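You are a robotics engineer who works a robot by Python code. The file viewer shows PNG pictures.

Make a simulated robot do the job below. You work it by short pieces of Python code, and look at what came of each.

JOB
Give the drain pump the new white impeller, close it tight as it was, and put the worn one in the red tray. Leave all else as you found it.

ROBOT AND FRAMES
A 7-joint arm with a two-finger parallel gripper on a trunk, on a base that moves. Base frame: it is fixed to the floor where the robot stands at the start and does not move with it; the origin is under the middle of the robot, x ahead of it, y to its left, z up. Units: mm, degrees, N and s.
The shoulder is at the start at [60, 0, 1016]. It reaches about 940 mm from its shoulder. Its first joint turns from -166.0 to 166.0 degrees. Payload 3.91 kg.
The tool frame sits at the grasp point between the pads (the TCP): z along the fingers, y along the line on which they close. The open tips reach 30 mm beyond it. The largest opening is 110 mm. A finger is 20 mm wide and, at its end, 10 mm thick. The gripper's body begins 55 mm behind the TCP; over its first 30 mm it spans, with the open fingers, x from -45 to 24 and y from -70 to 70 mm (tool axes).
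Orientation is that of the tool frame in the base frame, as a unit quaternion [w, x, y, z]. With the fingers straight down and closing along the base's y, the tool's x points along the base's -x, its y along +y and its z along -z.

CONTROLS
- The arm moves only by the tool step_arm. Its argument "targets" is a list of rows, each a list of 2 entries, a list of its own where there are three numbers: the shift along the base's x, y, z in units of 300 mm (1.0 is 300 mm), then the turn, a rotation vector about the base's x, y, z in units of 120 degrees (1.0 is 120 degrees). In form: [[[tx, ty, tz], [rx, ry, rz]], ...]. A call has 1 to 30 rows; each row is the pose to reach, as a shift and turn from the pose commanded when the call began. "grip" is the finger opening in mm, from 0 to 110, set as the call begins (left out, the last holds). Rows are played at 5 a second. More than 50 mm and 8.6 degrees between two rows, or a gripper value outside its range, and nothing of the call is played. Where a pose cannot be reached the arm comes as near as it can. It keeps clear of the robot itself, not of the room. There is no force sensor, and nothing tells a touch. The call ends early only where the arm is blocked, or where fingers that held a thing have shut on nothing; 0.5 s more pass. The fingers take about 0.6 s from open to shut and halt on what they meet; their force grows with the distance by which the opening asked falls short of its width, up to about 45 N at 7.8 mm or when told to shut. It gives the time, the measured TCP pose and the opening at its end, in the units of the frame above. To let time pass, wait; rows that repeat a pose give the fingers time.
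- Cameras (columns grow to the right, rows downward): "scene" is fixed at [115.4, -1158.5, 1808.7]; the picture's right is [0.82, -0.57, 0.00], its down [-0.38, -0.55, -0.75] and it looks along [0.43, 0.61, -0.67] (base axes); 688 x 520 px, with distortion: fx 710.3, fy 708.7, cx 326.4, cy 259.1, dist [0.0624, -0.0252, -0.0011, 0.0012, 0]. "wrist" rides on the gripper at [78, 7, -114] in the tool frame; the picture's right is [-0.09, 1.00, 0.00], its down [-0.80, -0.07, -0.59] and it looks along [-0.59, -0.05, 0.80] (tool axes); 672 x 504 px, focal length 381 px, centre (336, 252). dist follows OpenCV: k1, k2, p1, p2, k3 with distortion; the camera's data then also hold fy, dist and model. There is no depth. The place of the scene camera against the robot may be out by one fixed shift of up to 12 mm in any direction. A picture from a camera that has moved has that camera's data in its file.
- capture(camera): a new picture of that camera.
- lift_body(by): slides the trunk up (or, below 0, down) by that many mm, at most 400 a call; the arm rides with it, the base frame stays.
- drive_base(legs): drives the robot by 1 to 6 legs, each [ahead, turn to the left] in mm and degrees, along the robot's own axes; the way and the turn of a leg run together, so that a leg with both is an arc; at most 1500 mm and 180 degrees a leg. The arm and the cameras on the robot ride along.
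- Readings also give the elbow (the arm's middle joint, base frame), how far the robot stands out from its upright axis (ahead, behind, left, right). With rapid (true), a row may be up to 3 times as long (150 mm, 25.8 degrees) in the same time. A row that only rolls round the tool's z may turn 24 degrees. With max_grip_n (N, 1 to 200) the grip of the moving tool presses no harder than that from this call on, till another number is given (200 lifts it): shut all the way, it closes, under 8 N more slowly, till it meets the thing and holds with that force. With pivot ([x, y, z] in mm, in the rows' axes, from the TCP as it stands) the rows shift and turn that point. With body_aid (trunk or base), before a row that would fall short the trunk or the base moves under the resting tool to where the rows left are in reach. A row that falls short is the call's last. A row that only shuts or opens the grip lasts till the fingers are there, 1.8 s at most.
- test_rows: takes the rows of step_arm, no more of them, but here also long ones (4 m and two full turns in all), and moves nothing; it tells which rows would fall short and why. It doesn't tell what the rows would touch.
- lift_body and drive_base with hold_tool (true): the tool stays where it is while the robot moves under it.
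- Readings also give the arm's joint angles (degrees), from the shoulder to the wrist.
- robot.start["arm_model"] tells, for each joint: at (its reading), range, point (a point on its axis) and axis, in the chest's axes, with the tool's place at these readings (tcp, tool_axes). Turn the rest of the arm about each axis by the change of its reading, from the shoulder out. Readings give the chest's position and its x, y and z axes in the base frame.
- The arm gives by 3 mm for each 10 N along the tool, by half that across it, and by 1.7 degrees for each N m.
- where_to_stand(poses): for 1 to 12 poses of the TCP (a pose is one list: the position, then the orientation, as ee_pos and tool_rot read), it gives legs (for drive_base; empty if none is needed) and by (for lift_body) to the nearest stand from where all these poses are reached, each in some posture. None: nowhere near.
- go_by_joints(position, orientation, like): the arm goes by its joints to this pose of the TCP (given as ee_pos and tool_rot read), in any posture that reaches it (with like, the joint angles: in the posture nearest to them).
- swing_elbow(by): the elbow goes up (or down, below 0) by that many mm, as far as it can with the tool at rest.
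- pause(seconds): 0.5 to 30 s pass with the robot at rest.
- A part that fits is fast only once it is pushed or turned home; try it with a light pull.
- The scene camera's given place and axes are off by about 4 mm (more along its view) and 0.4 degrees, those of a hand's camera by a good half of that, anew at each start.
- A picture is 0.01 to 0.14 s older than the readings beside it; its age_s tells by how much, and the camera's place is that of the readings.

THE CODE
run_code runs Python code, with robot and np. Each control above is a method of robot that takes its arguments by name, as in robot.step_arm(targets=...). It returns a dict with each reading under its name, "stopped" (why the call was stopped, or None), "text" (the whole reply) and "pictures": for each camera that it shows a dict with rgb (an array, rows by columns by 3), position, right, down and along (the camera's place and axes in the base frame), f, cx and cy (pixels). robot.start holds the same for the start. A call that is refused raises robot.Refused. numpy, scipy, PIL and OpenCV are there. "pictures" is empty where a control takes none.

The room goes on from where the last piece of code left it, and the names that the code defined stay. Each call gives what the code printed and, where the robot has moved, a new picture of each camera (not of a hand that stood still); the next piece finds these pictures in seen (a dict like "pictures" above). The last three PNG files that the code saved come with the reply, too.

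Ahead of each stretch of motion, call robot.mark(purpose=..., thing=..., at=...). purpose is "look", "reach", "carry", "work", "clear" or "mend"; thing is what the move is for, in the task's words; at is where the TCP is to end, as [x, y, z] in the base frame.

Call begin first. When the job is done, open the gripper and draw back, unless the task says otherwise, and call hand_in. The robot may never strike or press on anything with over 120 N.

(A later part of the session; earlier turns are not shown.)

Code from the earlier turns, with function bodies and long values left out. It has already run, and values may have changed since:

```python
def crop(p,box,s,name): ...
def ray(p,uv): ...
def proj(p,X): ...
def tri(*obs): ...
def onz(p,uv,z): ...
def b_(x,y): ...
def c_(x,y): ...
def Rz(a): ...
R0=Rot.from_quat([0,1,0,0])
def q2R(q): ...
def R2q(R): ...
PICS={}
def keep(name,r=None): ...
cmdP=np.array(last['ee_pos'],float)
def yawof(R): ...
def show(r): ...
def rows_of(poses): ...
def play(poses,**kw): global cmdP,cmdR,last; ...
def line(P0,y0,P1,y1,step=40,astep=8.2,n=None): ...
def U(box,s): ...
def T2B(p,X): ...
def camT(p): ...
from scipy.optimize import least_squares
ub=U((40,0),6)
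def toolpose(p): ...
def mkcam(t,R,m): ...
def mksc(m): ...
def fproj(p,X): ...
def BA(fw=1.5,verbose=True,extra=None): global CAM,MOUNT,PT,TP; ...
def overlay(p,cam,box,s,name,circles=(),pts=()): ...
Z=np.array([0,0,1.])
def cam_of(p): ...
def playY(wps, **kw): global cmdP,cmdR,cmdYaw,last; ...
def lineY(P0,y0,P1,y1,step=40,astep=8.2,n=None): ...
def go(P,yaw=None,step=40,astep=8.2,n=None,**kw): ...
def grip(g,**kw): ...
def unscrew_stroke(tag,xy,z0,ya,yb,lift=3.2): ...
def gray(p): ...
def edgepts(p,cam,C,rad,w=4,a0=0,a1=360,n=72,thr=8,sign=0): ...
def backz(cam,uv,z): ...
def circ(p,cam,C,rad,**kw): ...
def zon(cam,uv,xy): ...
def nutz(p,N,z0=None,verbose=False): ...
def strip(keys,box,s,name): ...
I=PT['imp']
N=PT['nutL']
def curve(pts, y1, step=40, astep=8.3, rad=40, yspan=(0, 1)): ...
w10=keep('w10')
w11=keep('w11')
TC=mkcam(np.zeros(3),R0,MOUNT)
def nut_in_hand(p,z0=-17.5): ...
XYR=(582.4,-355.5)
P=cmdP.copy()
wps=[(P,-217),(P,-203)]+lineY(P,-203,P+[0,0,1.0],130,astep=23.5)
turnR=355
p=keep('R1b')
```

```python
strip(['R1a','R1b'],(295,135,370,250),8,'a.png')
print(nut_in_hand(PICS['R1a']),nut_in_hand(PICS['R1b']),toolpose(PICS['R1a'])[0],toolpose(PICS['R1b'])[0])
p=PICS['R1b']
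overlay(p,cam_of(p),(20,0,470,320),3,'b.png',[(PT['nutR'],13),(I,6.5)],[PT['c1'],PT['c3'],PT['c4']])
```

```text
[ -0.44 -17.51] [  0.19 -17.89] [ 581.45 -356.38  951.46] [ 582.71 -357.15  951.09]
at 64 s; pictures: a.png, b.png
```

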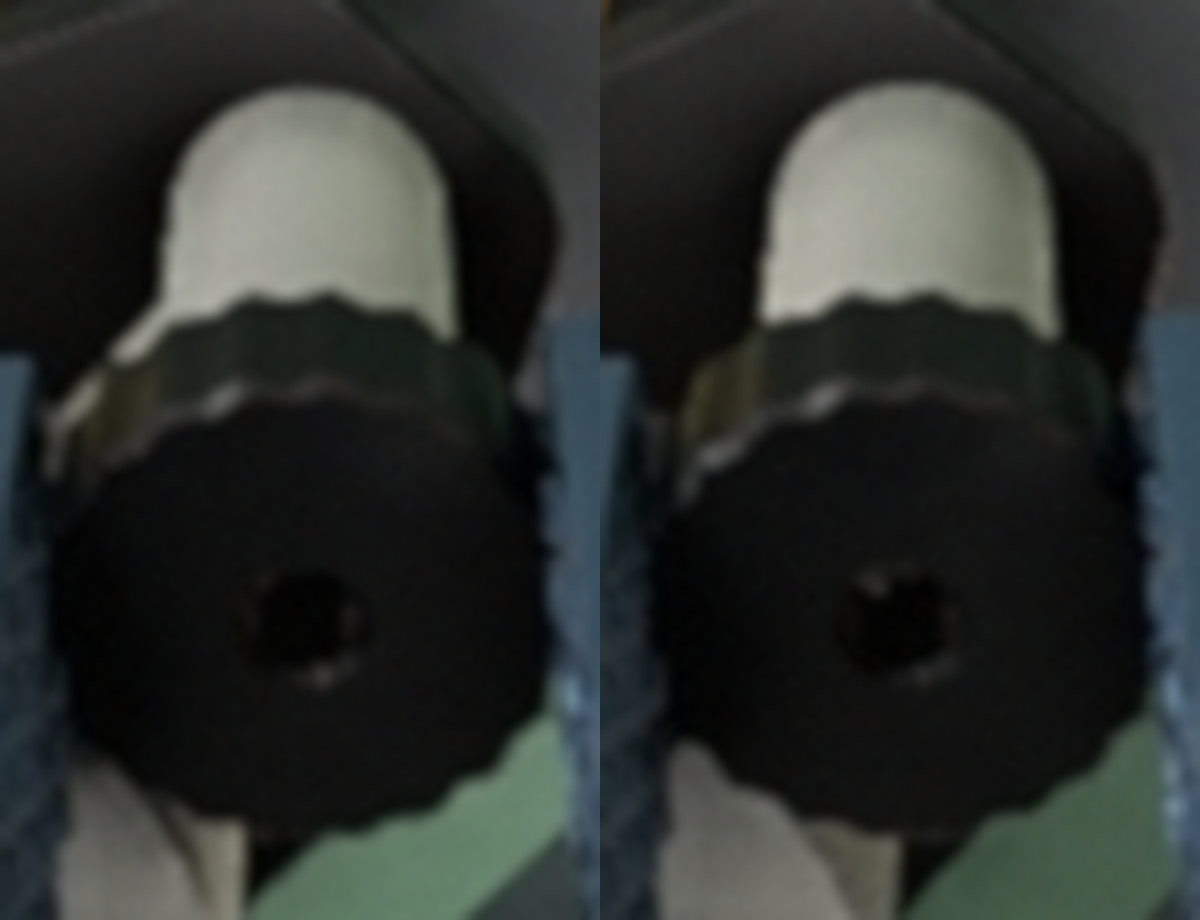

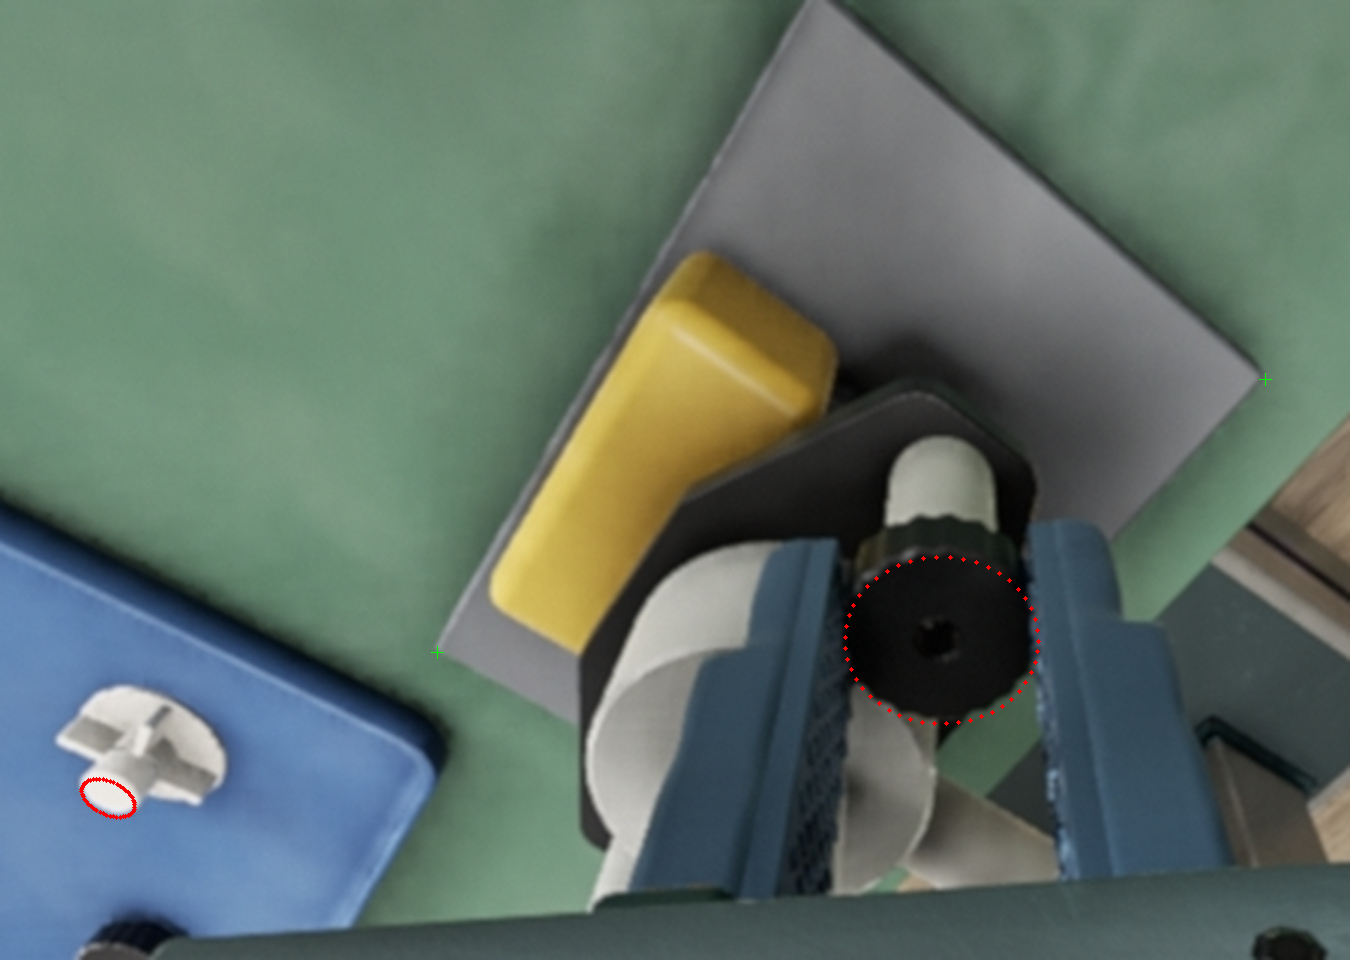

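```python
zprev=934.2
for i in (2,3,4):
    dz=unscrew_stroke('R%d'%i,XYR,950.0+turnR/360*.8,-232,136,lift=(3.2 if i==4 else 1.0));turnR+=368
    za=nutz(PICS['R%da'%i],PT['nutR'],zprev)[0][2];zb=nutz(PICS['R%db'%i],PT['nutR'],zprev+1.5)[0][2]
    print('nut z',za,zb,'turn',turnR)
    d=zb-zprev;zprev=zb
    if d>1.8 or d<0.1: break
strip(['R1b','R%da'%i,'R%db'%i],(295,135,370,250),5,'a.png')
```

```text
t 65.2 pos [581.7, -357.1, 950.5] err [-0.7 -1.6 -0.5] yaw 129.9 rot err [-0.1  0.  -0.1] open 34.5 j [78.4, 27.8, 38.7, 106.5, -21.7, 53.0, -159.6]  
t 68.9 pos [582.1, -356.8, 950.7] err [-0.3 -1.3 -0.1] yaw 127.9 rot err [ 0.3  0.  -0.1] open 34.5 j [17.6, 28.2, -39.3, 106.3, 22.1, 53.4, 165.1]  
t 69.6 pos [581.6, -357.2, 950.6] err [-0.8 -1.7 -0.2] yaw 127.9 rot err [ 0.1  0.1 -0.1] open 25.3 j [17.7, 28.2, -39.3, 106.3, 22.0, 53.4, 165.1]  
t 73.3 pos [580.9, -356.7, 951.8] err [-1.5 -1.2  0. ] yaw 136.0 rot err [ 0.2 -0.2 -0. ] open 25.3 j [79.6, 28.3, 40.3, 106.3, -22.2, 53.6, -165.3]  
R2 rise 1.13 [ 581.5 -356.9  951.1] [ 581.2 -356.6  952.2]
nut z 934.25 935.2 turn 723
t 73.8 pos [581.5, -356.9, 952.9] err [-0.9 -1.4  1.1] yaw 136.1 rot err [ 0.2 -0.2  0.1] open 34.4 j [79.6, 28.2, 40.3, 106.2, -22.1, 53.7, -165.4]  
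t 77.5 pos [583.1, -357.2, 950.6] err [ 0.7 -1.7 -1. ] yaw 127.7 rot err [-0.2  0.1 -0.3] open 34.4 j [17.3, 28.3, -39.6, 106.3, 21.9, 53.2, 165.4]  
t 78.0 pos [582.3, -357.6, 951.6] err [-0.1 -2.1 -0. ] yaw 128.2 rot err [-0.2  0.2  0.2] open 25.6 j [17.5, 28.3, -39.5, 106.3, 21.9, 53.2, 164.9]  
t 81.6 pos [582.3, -357.5, 951.4] err [-0.1 -2.  -1.2] yaw 136.1 rot err [-0.1  0.   0.1] open 25.6 j [79.9, 28.5, 41.0, 106.2, -23.1, 53.8, -164.5]  
R3 rise -0.2 [ 581.9 -357.3  951.8] [ 582.4 -357.1  951.6]
nut z 935.28 935.83 turn 1091
t 82.3 pos [583.1, -355.4, 953.3] err [0.7 0.1 0.7] yaw 136.1 rot err [-0.1  0.   0.1] open 34.3 j [79.9, 28.3, 41.0, 106.2, -22.9, 53.8, -164.6]  
t 86.0 pos [582.1, -358.1, 953.4] err [-0.3 -2.6  1. ] yaw 127.8 rot err [ 0.1 -0.1 -0.2] open 34.3 j [18.0, 27.7, -39.1, 106.4, 21.5, 53.4, 165.4]  
t 86.5 pos [583.0, -356.5, 953.4] err [ 0.6 -1.   1. ] yaw 128.2 rot err [ 0.1 -0.3  0.2] open 25.8 j [18.0, 27.7, -38.9, 106.4, 21.5, 53.4, 165.1]  
t 90.2 pos [581.9, -355.8, 956.7] err [-0.5 -0.3  1.1] yaw 136.2 rot err [-0.1  0.   0.2] open 25.8 j [79.5, 27.9, 40.2, 106.1, -22.0, 54.0, -165.5]  
R4 rise 2.87 [ 581.4 -356.3  953.7] [ 581.8 -355.9  956.5]
nut z 936.04 938.07 turn 1459
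at 90 s; pictures: scene, wrist, a.png
```

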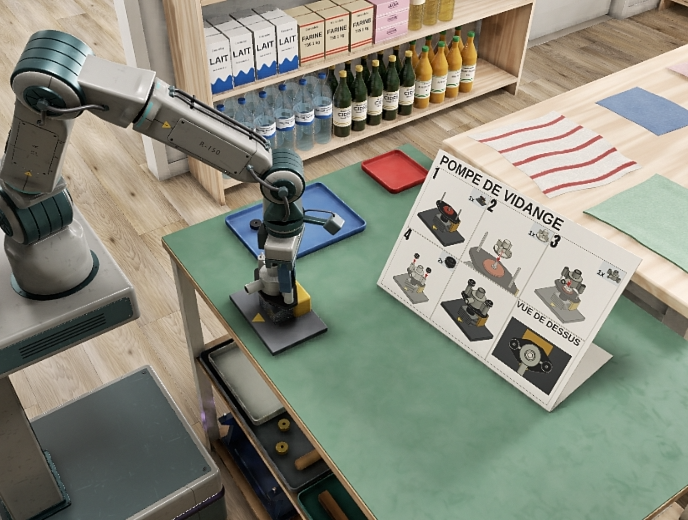

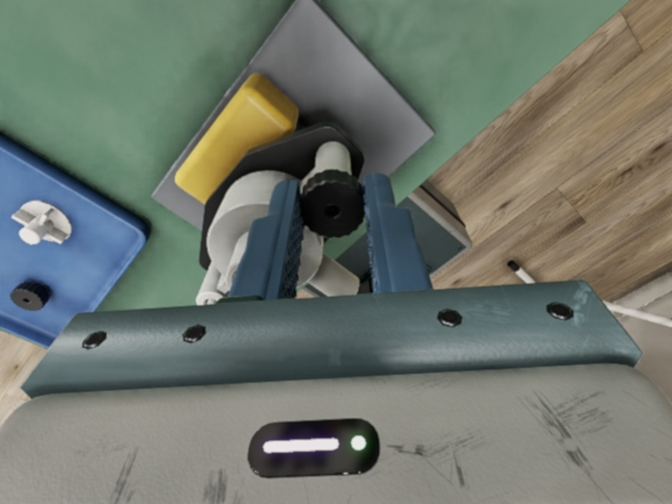

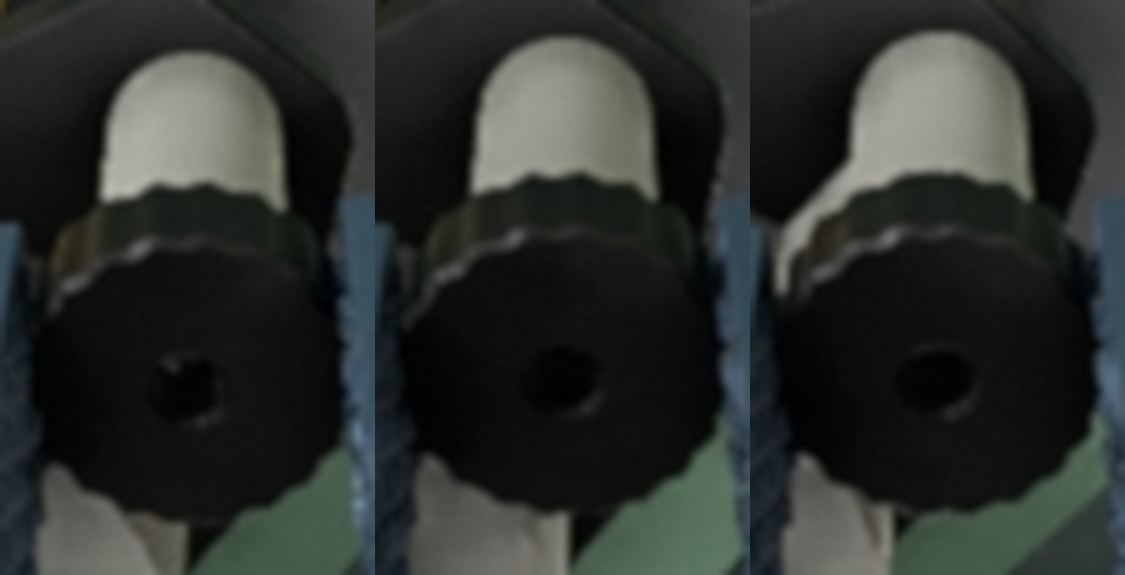

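```python
robot.mark(purpose="carry",thing="right thumb nut to the blue tray",at=[745,-50,838])
go(cmdP+[0,0,3.5])
p=keep('R5');z=nutz(p,PT['nutR'],941)[0][2];print(z,toolpose(p)[0],nut_in_hand(p,-19))
if z>940.3:
    P=cmdP.copy()
    first=[(P+[0,0,7],136),(P+[0,0,18],136)]
    sv=cmdP.copy();cmdP=first[-1][0].copy()
    PR=np.array([745,-50,837.5])
    rest=curve([P+[0,0,48],[650,-220,1005],[745,-50,905],PR+[0,0,14]],-50)
    cmdP=sv
    playY(first+rest+[(PR+[0,0,6],-50),(PR+[0,0,2],-50),(PR,-50)])
    p=keep('R6');print(toolpose(p)[0],nut_in_hand(p,-19))
```

```text
t 90.6 pos [582.1, -356.5, 960.0] err [-0.3 -1.   0.9] yaw 136.0 rot err [-0. -0. -0.] open 25.8 j [79.6, 27.5, 40.4, 105.9, -21.7, 54.5, -165.5]  
941.91 [ 582.12 -356.17  959.6 ] [  0.15 -19.29]
t 96.5 pos [744.7, -51.9, 837.7] err [-0.3 -1.9  0.2] yaw -49.8 rot err [ 0.1 -0.   0.2] open 25.8 j [11.3, 35.3, 6.5, 109.2, -6.3, 35.7, 49.0]  
[745.04 -51.76 838.2 ] [ -0.03 -19.21]
at 96 s; pictures: scene, wrist
```

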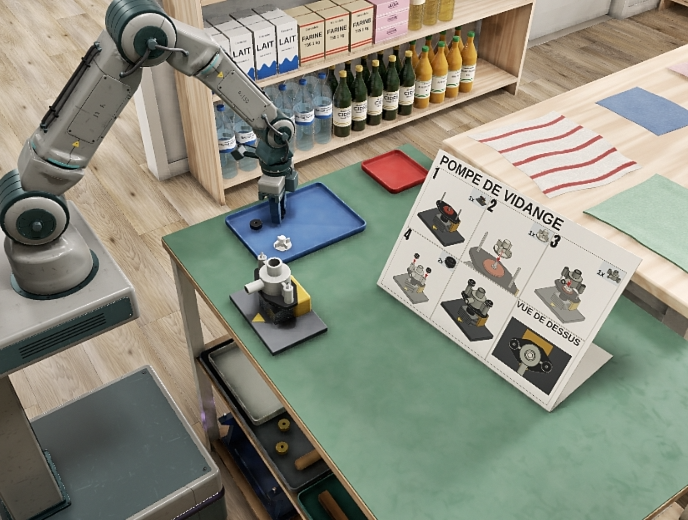

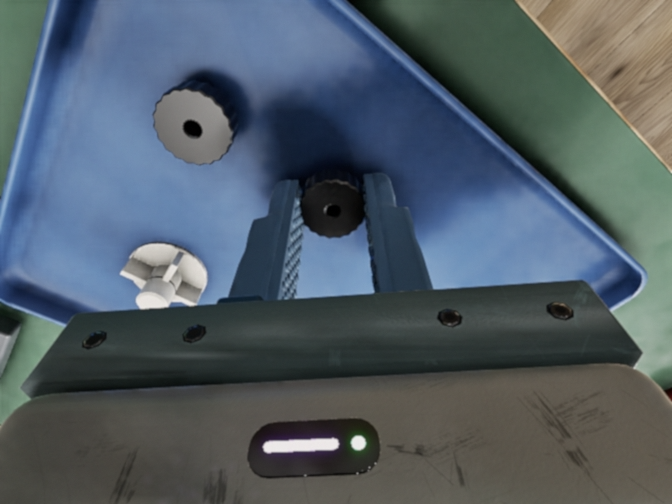

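```python
robot.mark(purpose="clear",thing="right thumb nut",at=[745,-50,880])
grip(42)
p=keep('R7');print(toolpose(p)[0],nut_in_hand(p,-19))
robot.mark(purpose="reach",thing="pump cover",at=[584,-307,948])
CV=np.array([584.5,-305.5,948.0])
wps=curve([[745,-50,895],[640,-215,1005],CV+[0,0,57],CV+[0,0,36]],-2.5,yspan=(.1,1),step=35)
playY(wps)
p=keep('C0');print(toolpose(p)[0])
NRt=PT['nutR']
overlay(p,cam_of(p),(180,40,490,260),4,'a.png',[(PT['inlet'],14),(N-16.4*Z,8.5),(N-4*Z,1.5),(NRt-16.4*Z,8.5),(NRt-4*Z,1.5)])
crop(PICS['R7'],(100,220,230,320),9,'b.png')
```

```text
t 97.0 pos [744.7, -51.9, 837.5] err [-0.3 -1.9  0. ] yaw -49.8 rot err [ 0.1 -0.   0.2] open 41.7 j [11.3, 35.3, 6.5, 109.2, -6.3, 35.7, 49.0]  
[745.01 -51.8  837.99] [ -0.03 -19.03]
t 99.9 pos [582.9, -307.4, 986.2] err [-1.6 -1.9  2.2] yaw -2.4 rot err [ 0.1 -0.2  0.1] open 41.7 j [52.6, 16.2, 10.1, 111.0, -3.2, 53.1, -38.5]  
[ 582.81 -307.19  986.16]
at 100 s; pictures: scene, wrist, a.png, b.png
```

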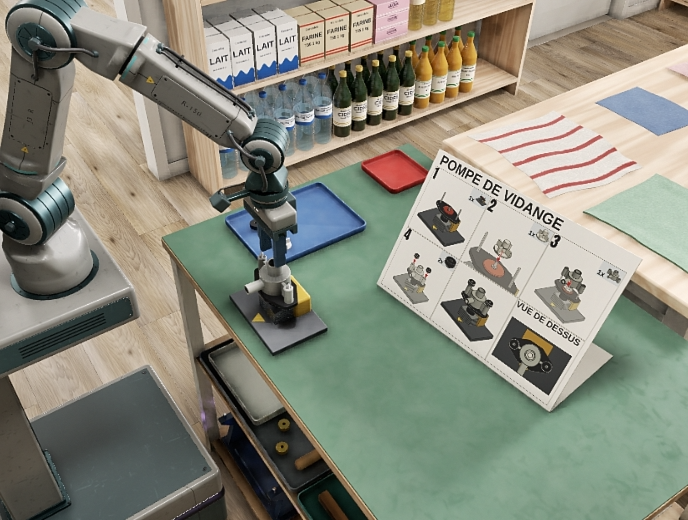

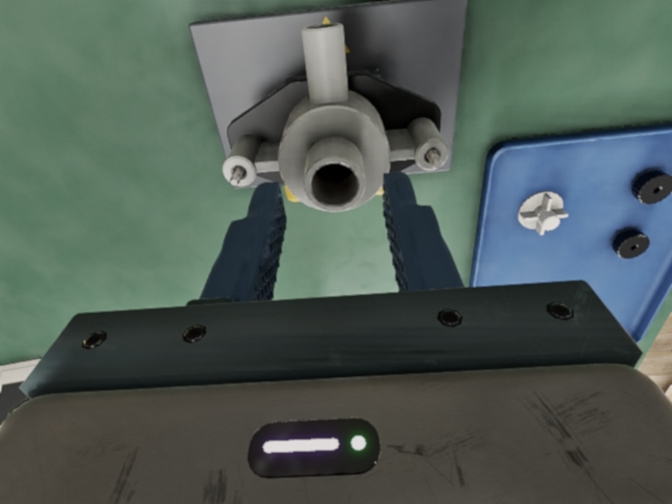

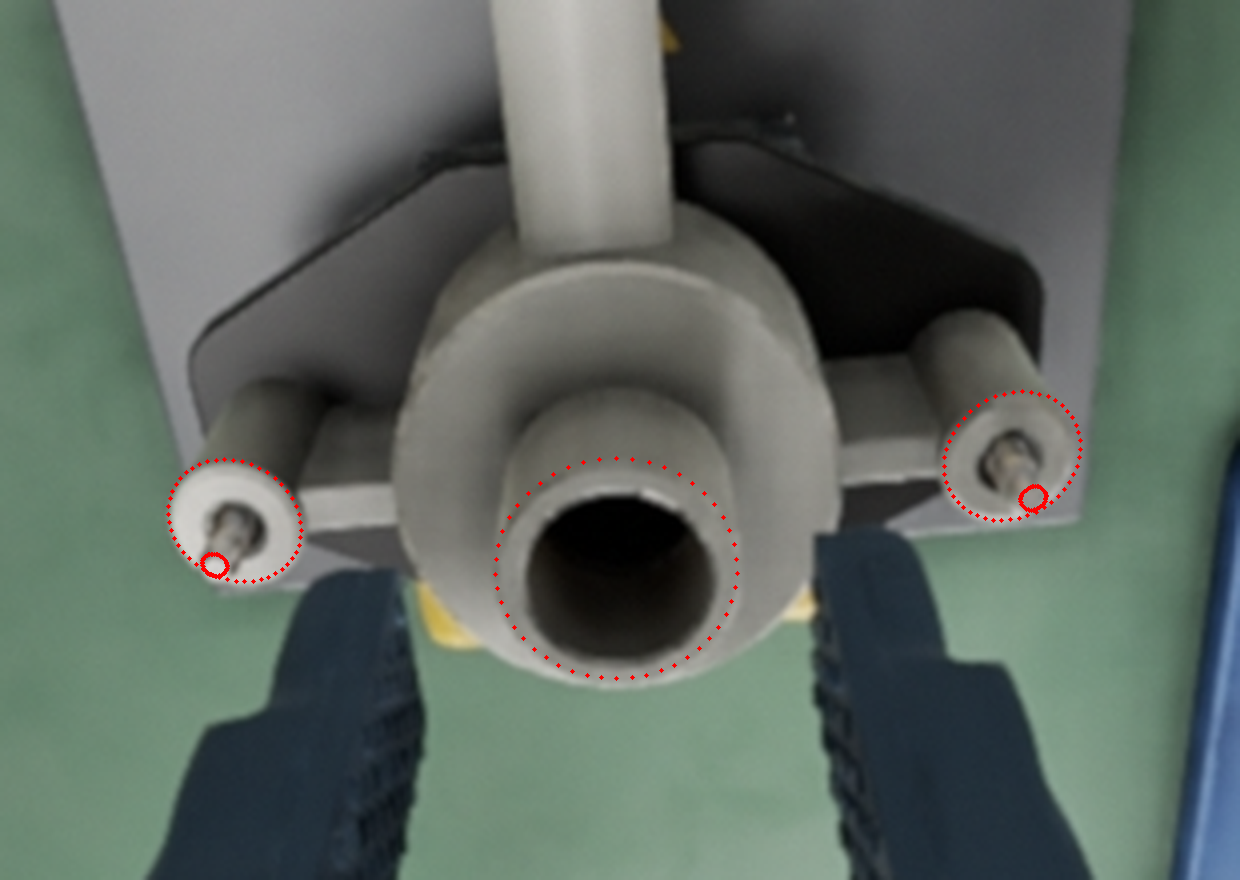

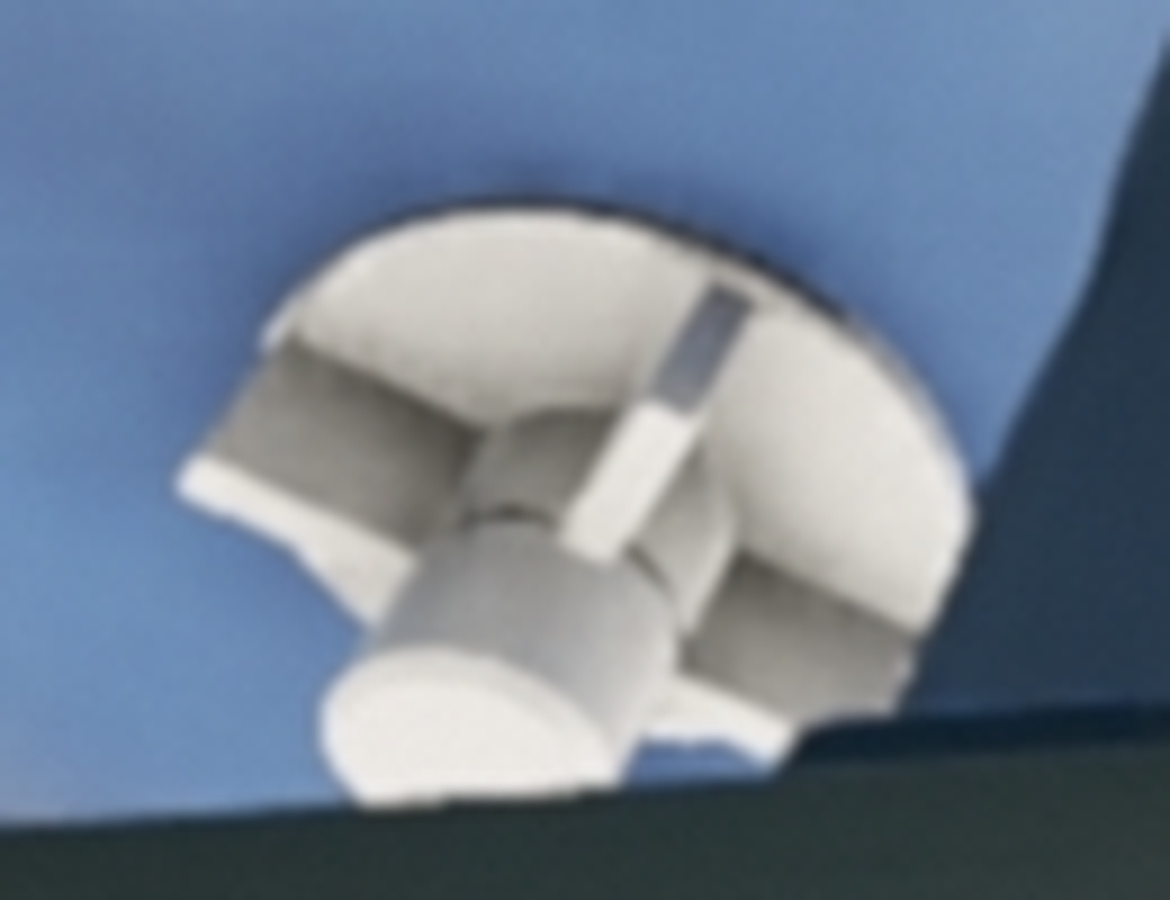

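```python
CV=np.array([585.0,-305.3,947.8])
go(CV,step=14)
p=keep('C1');print(toolpose(p)[0])
grip(0)
p=keep('C2');print(toolpose(p)[0])
for k in('C1','C2'):
    p=PICS[k];print(circ(p,cam_of(p),PT['inlet'],10.7,sign=1))
overlay(p,cam_of(p),(180,40,490,280),4,'a.png',[(PT['inlet'],14),(N-16.4*Z,8.5),(N-4*Z,1.5),(NRt-16.4*Z,8.5),(NRt-4*Z,1.5)])
```

```text
t 101.0 pos [584.2, -307.8, 948.8] err [-0.8 -2.5  1. ] yaw -2.5 rot err [ 0.1 -0.1 -0. ] open 41.7 j [51.8, 19.7, 9.5, 113.2, -4.1, 47.5, -37.5]  
[ 585.18 -307.93  948.27]
t 101.5 pos [584.3, -307.9, 948.7] err [-0.7 -2.6  0.9] yaw -2.5 rot err [ 0.2 -0.1 -0. ] open 27.6 j [51.9, 19.7, 9.5, 113.2, -4.0, 47.5, -37.5]  
[ 585.26 -308.04  948.14]
(array([ 585.9 , -307.41,  938.91]), np.float64(11.216192332283638), array([333.76, 225.56]), 72, np.float64(0.13001400777185612))
(array([ 585.82, -307.9 ,  938.91]), np.float64(11.253248761855584), array([332.68, 225.51]), 72, np.float64(0.10314529691280772))
at 102 s; pictures: scene, wrist, a.png
```

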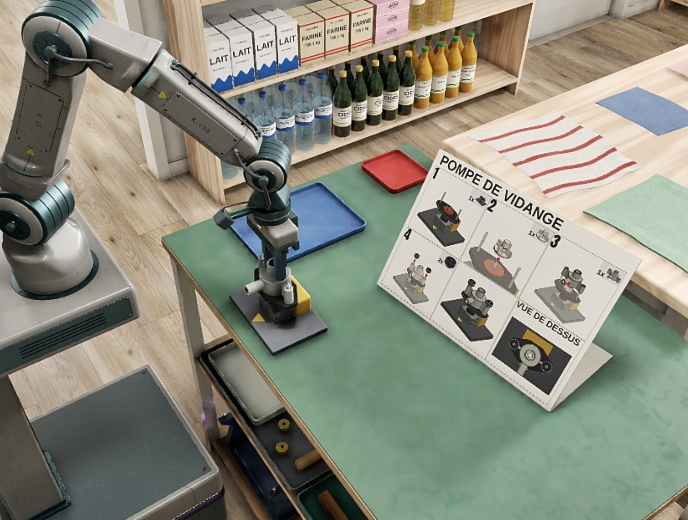

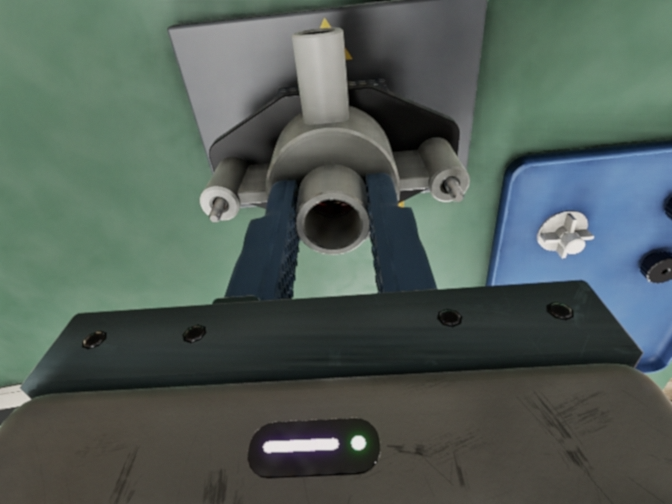

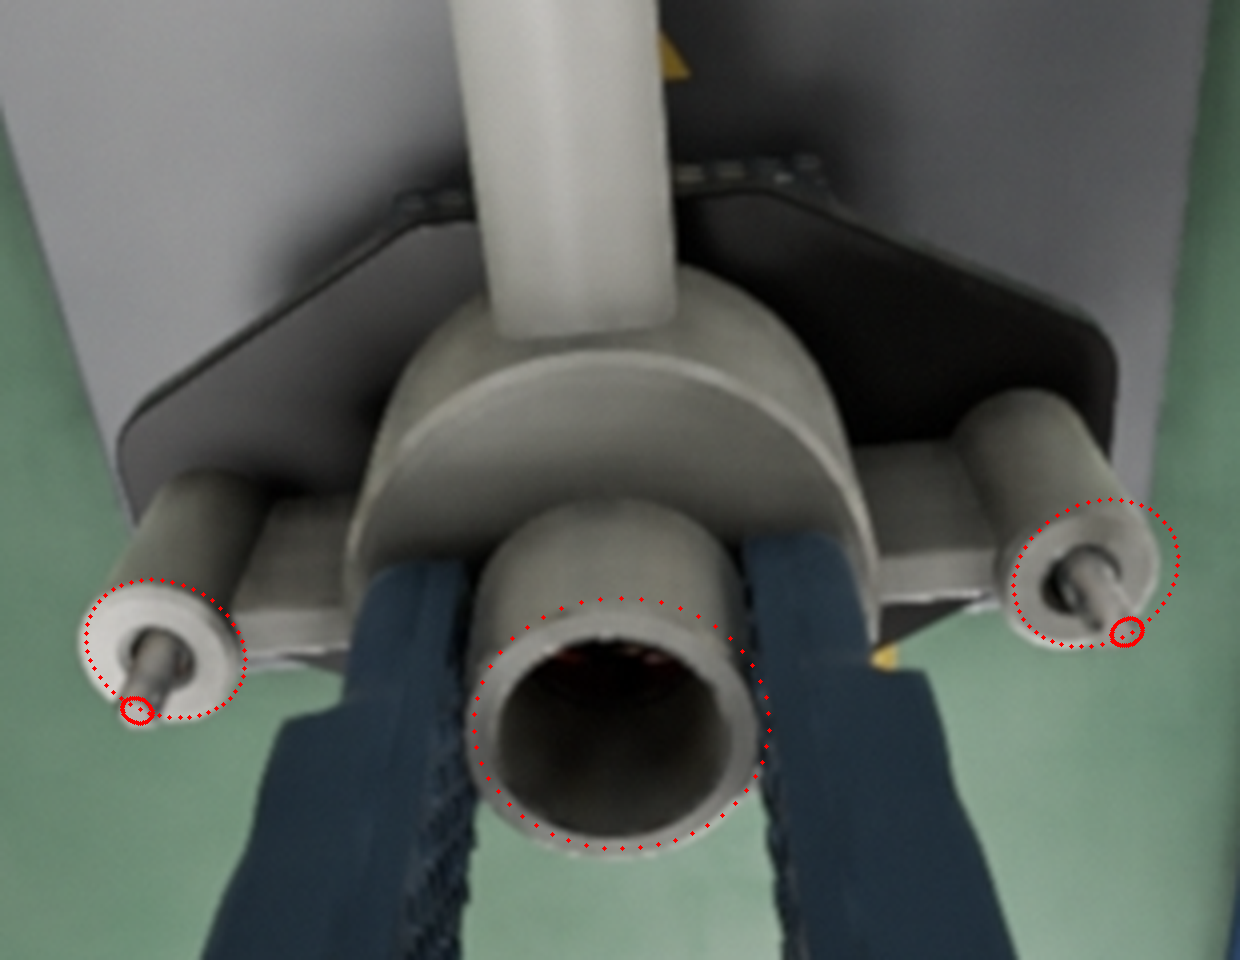

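```python
robot.mark(purpose="carry",thing="pump cover to the blue tray",at=[830,-112,871])
playY([(CV+[0,0,z],-2.5) for z in (3,9,17,27,37,47,56)])
p=keep('C3');print(toolpose(p)[0])
overlay(p,cam_of(p),(180,0,490,280),4,'a.png',[(N-4*Z,1.5),(NRt-4*Z,1.5),(N-50*Z,2.5),(NRt-50*Z,2.5)],[PT['c1'],PT['c2'],PT['c3']])
s=robot.capture(camera='scene')['pictures']['scene'];crop(s,(225,205,335,360),7,'b.png')
```

```text
t 103.3 pos [582.9, -306.0, 1006.3] err [-2.1 -0.7  2.5] yaw -2.5 rot err [ 0.1 -0.1 -0. ] open 27.6 j [52.0, 14.6, 9.6, 109.7, -2.7, 55.9, -38.6]  
[ 583.07 -305.7  1005.75]
at 103 s; pictures: scene, wrist, a.png, b.png
```

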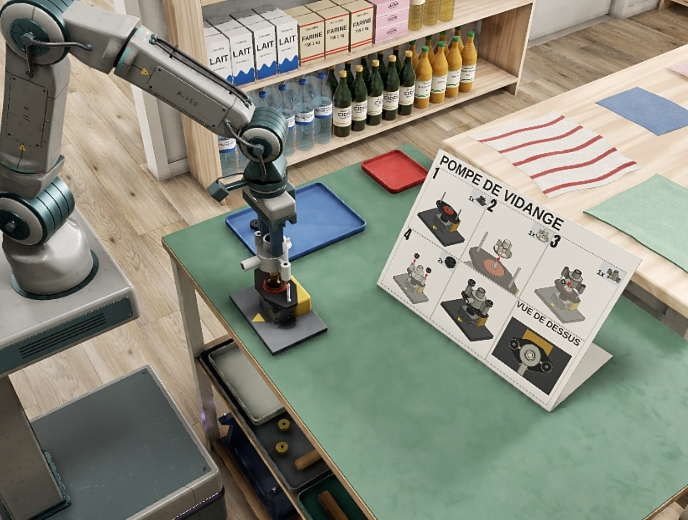

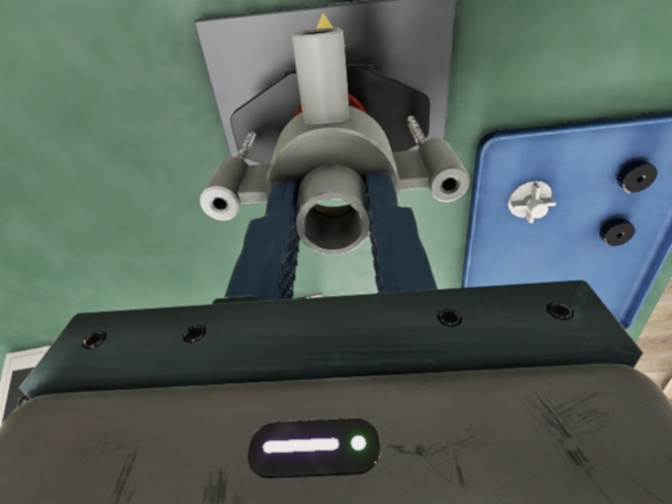

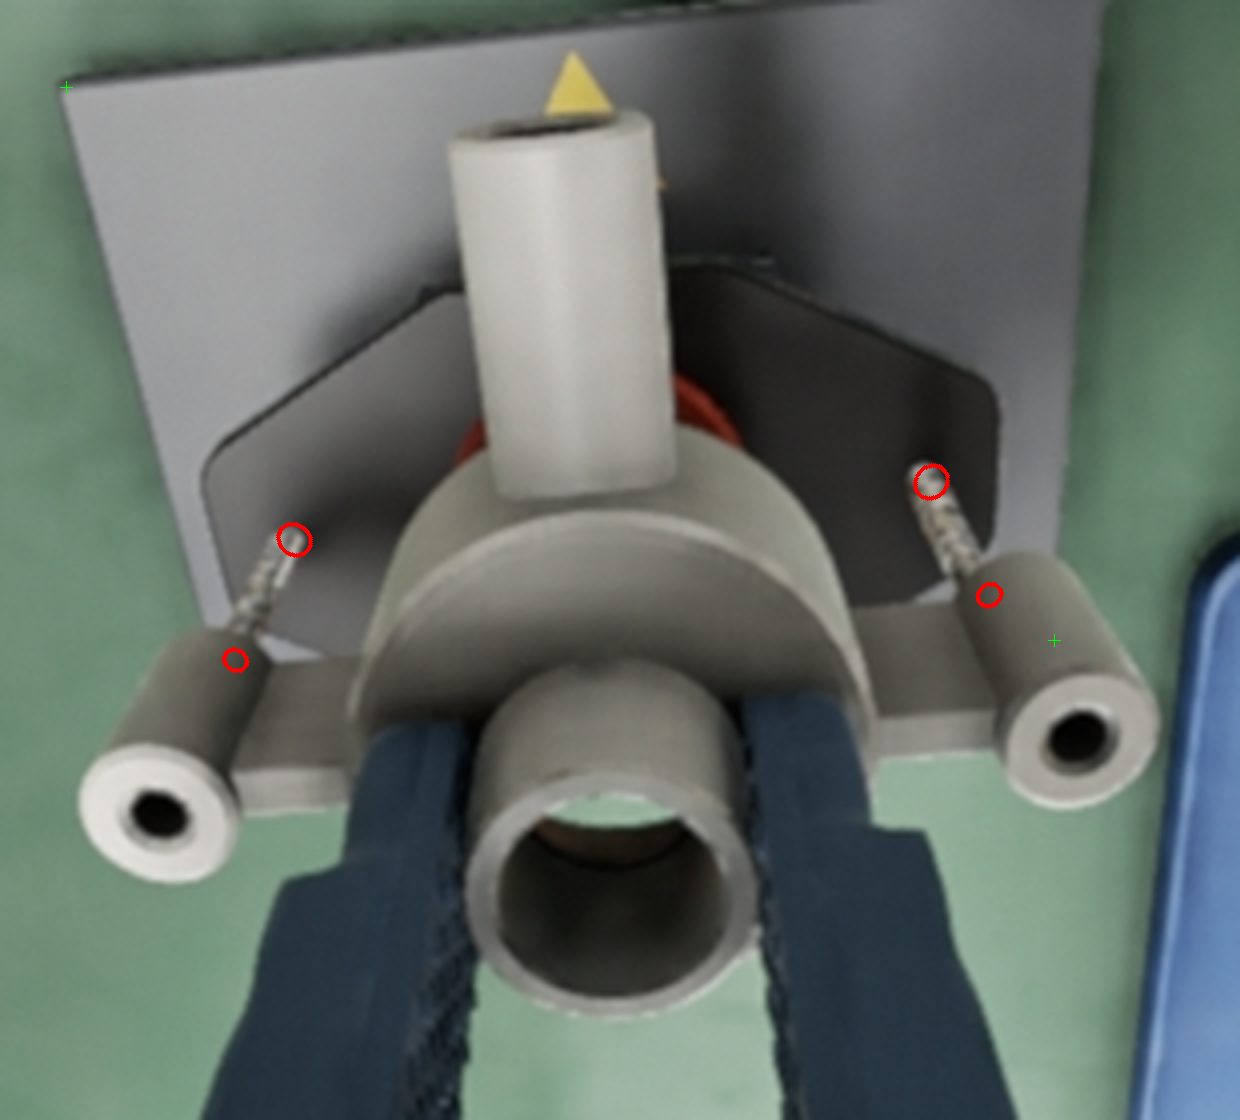

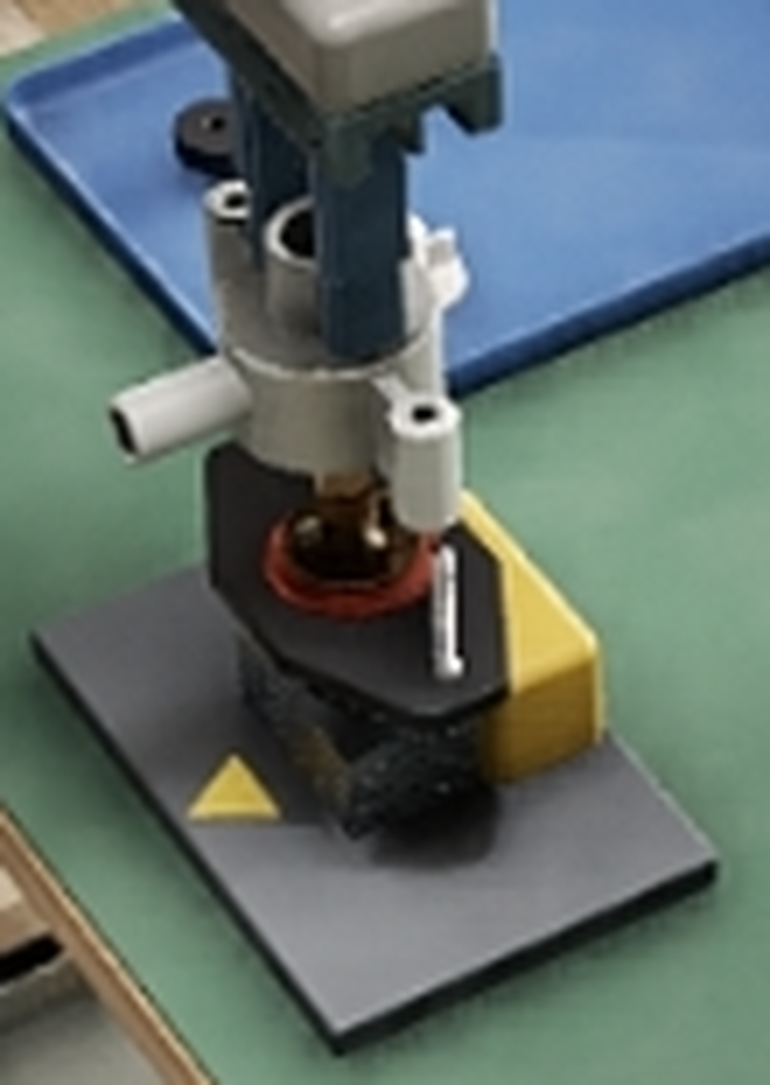

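```python
PC=np.array([830,-110,870.0])
wps=curve([CV+[0,0,75],[720,-198,1015],PC+[0,0,80],PC+[0,0,18]],-2.5,step=35)+[(PC+[0,0,z],-2.5) for z in (8,3,0)]
playY(wps)
p=keep('C4');print(toolpose(p)[0])
s=robot.capture(camera='scene')['pictures']['scene'];s_open=s
CC=(N+NRt)/2
overlay(s,CAM['sc'],(240,245,310,320),14,'b.png',[(N-4*Z,1.5),(NRt-4*Z,1.5),(N-50*Z,2.5),(NRt-50*Z,2.5),(CC-50*Z,22),(CC-22*Z,6.5)])
```

```text
t 106.6 pos [831.3, -110.0, 868.8] err [ 1.3  0.  -1.2] yaw -2.5 rot err [ 0.1 -0.1 -0. ] open 27.6 j [20.2, 43.4, 13.8, 87.2, -12.0, 50.7, 0.2]  
[ 831.13 -110.38  869.31]
at 107 s; pictures: scene, wrist, b.png
```

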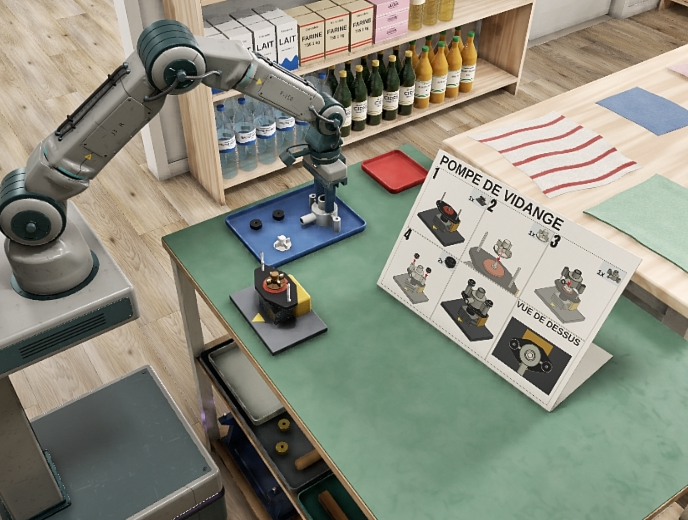

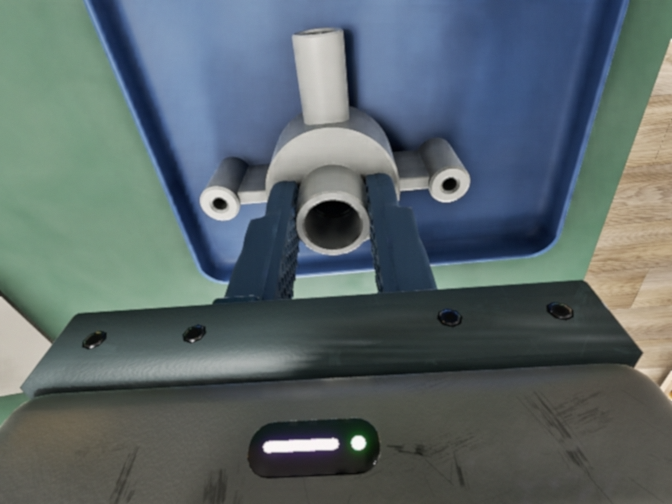

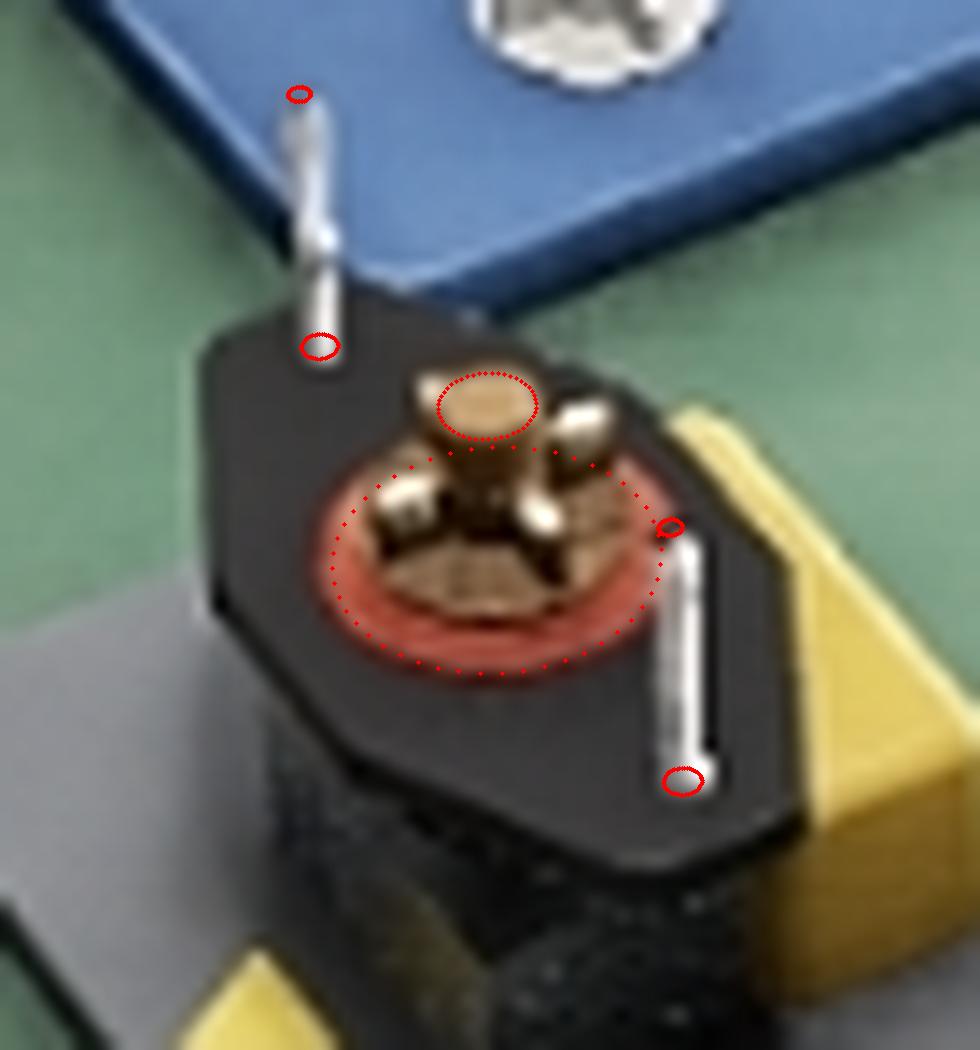

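```python
go(cmdP-[0,0,1.5])
p=keep('C5');print(toolpose(p)[0])
robot.mark(purpose="clear",thing="pump cover",at=[830,-110,930])
grip(38)
p=keep('C6');print(toolpose(p)[0])
for k in('C2','C3','C4','C5','C6'):
    p=PICS[k];print(k,circ(p,TC,[0,0,-9],11,sign=1))
robot.mark(purpose="reach",thing="worn impeller",at=[584,-307,933])
IM=np.array([585.0,-305.3,932.5])
wps=curve([PC+[0,0,90],[680,-230,985],IM+[0,0,52],IM+[0,0,24]],-2.5,step=35,rad=30)
playY(wps)
p=keep('I0');print(toolpose(p)[0])
overlay(p,cam_of(p),(200,80,470,250),5,'a.png',[(N-5*Z,1.5),(NRt-5*Z,1.5),(N-50*Z,2.5),(NRt-50*Z,2.5),(CC-50*Z,24),(CC-22*Z,6.5)])
```

```text
t 107.1 pos [830.2, -112.7, 869.3] err [ 0.2 -2.7  0.8] yaw -2.5 rot err [ 0.2 -0.2 -0. ] open 27.6 j [20.4, 43.4, 13.8, 87.4, -12.0, 50.6, 0.0]  
[ 830.41 -112.07  869.14]
t 107.7 pos [830.2, -112.8, 869.1] err [ 0.2 -2.8  0.6] yaw -2.5 rot err [ 0.2 -0.1 -0. ] open 37.7 j [20.4, 43.4, 13.8, 87.3, -12.0, 50.6, 0.0]  
[ 830.35 -112.13  868.9 ]
C2 (array([ 0.39,  0.13, -9.  ]), np.float64(11.226334913133178), array([332.64, 225.51]), 72, np.float64(0.10675200801640106))
C3 (array([ 0.54, -0.01, -9.  ]), np.float64(11.13845751478784), array([332.31, 225.86]), 63, np.float64(0.14498717290650553))
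C4 (array([ 0.47,  0.05, -9.  ]), np.float64(11.176813785873351), array([332.46, 225.7 ]), 72, np.float64(0.09836493074242014))
C5 (array([ 0.47,  0.05, -9.  ]), np.float64(11.171701082015668), array([332.47, 225.7 ]), 72, np.float64(0.0906933577154927))
C6 (array([ 0.63,  0.07, -9.  ]), np.float64(11.170848523959705), array([332.55, 226.04]), 72, np.float64(0.060443551876756985))
t 110.6 pos [583.0, -307.7, 955.9] err [-2.  -2.4 -0.6] yaw -2.5 rot err [ 0.2 -0.2 -0. ] open 37.7 j [53.3, 18.9, 11.0, 112.8, -4.3, 48.8, -37.3]  
[ 583.69 -308.35  956.49]
at 111 s; pictures: scene, wrist, a.png
```

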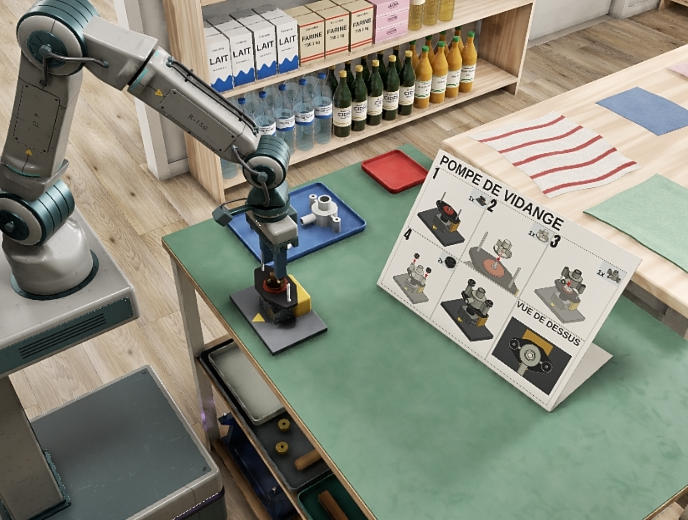

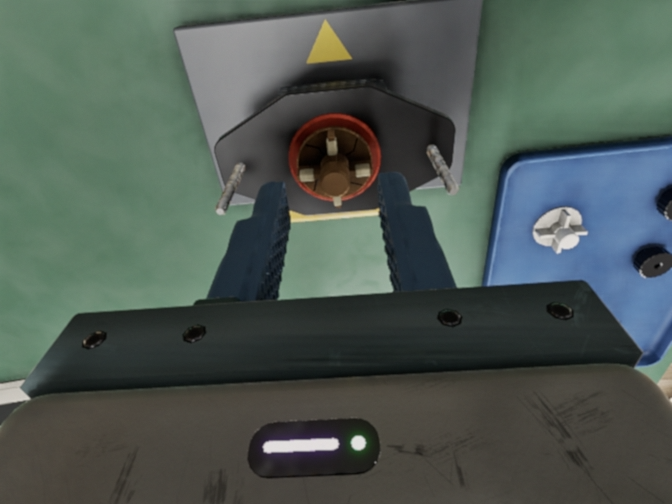

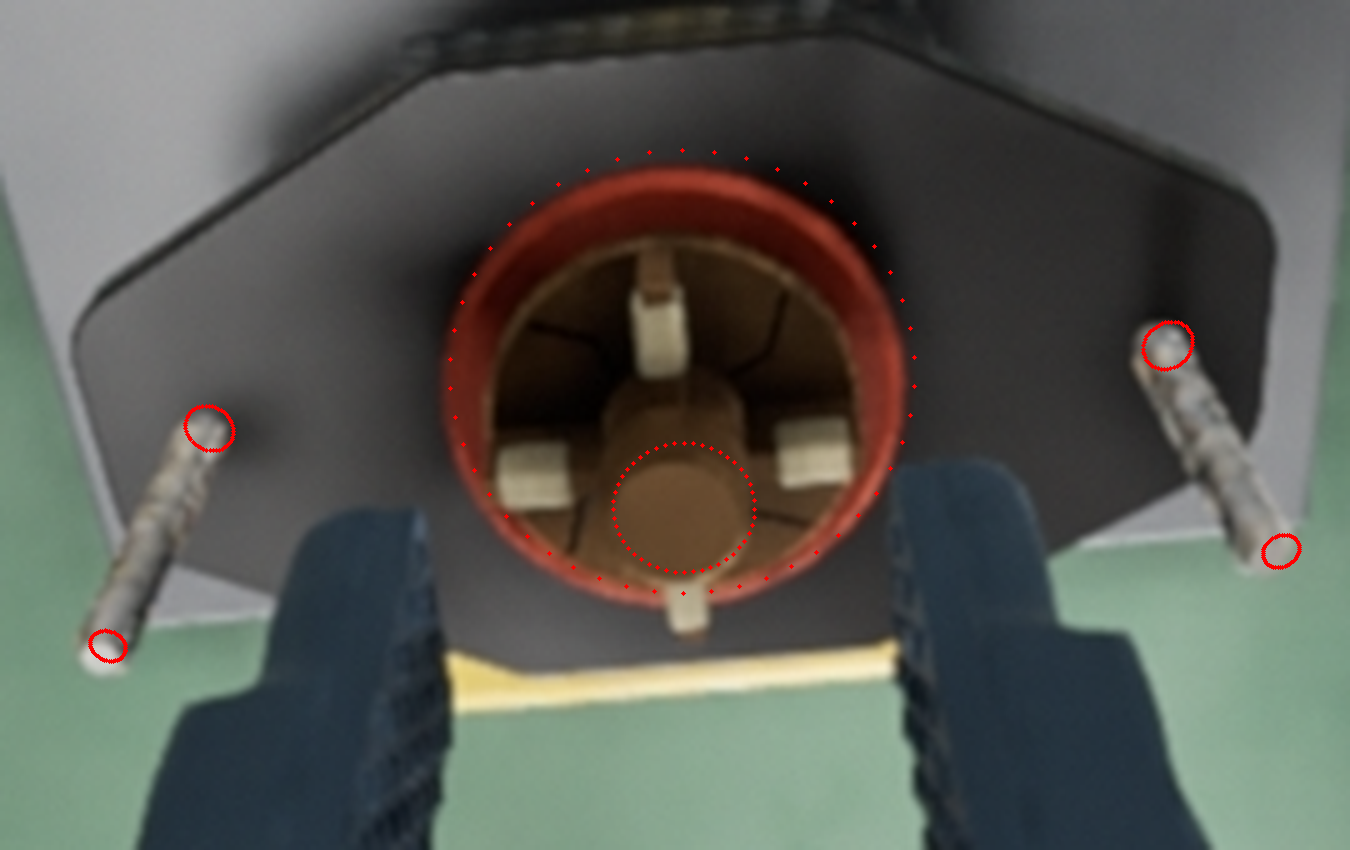

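```python
u9=U((100,220),9);u5=U((200,80),5);u14=U((240,245),14);uC0=U((180,40),4);uC3=U((180,0),4)
cR7=cam_of(PICS['R7'])
print('vane +y',tri((cR7,u9(672,408)),(CAM['w3'],ub(170,338))))
print('vane -x',tri((cR7,u9(185,472)),(CAM['w3'],ub(418,408))))
print('hub',tri((cR7,u9(470,750)),(CAM['w3'],ub(240,258)),(CAM['w1'],(262,148.5))))
cI=cam_of(PICS['I0'])
print('old hub',tri((cI,u5(678,524)),(CAM['sc'],u14(487,406))))
print('studL',tri((cI,u5(1272,553)),(CAM['sc'],u14(303,105))),'studR',tri((cI,u5(104,656)),(CAM['sc'],u14(675,545))))
print('footL',tri((cI,u5(1162,350)),(CAM['sc'],u14(321,350))),'footR',tri((cI,u5(205,438)),(CAM['sc'],u14(685,785))))
print(circ(PICS['I0'],cI,CC-48*Z,24))
print(circ(PICS['I0'],cI,CC-43*Z,18.5,w=3))
crop(PICS['I0'],(285,110,390,215),10,'a.png')
crop(PICS['I0'],(520,190,600,270),10,'b.png')
```

```text
vane +y (array([ 702.9, -117. ,  816.6]), [0.3, 0.3])
vane -x (array([ 684. , -135.3,  816.6]), [0.3, 0.3])
hub (array([ 702.6, -136.3,  825.7]), [0.5, 0.5, 0.7])
old hub (array([ 584.2, -307.2,  911.7]), [0.6, 0.6])
studL (array([ 586.3, -257.4,  927.4]), [0.1, 0.1]) studR (array([ 582.5, -357.3,  926.5]), [0.7, 0.7])
footL (array([ 586.3, -257.4,  882.7]), [0.3, 0.3]) footR (array([ 582.3, -357. ,  882.6]), [0.5, 0.5])
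(array([ 584.78, -307.58,  884.62]), np.float64(23.73930770745651), array([334.24, 160.2 ]), 67, np.float64(0.04851519554602035))
(array([ 584.34, -307.24,  889.62]), np.float64(18.562613424860807), array([334.8 , 163.32]), 60, np.float64(0.5539650930240043))
at 111 s; pictures: a.png, b.png
```

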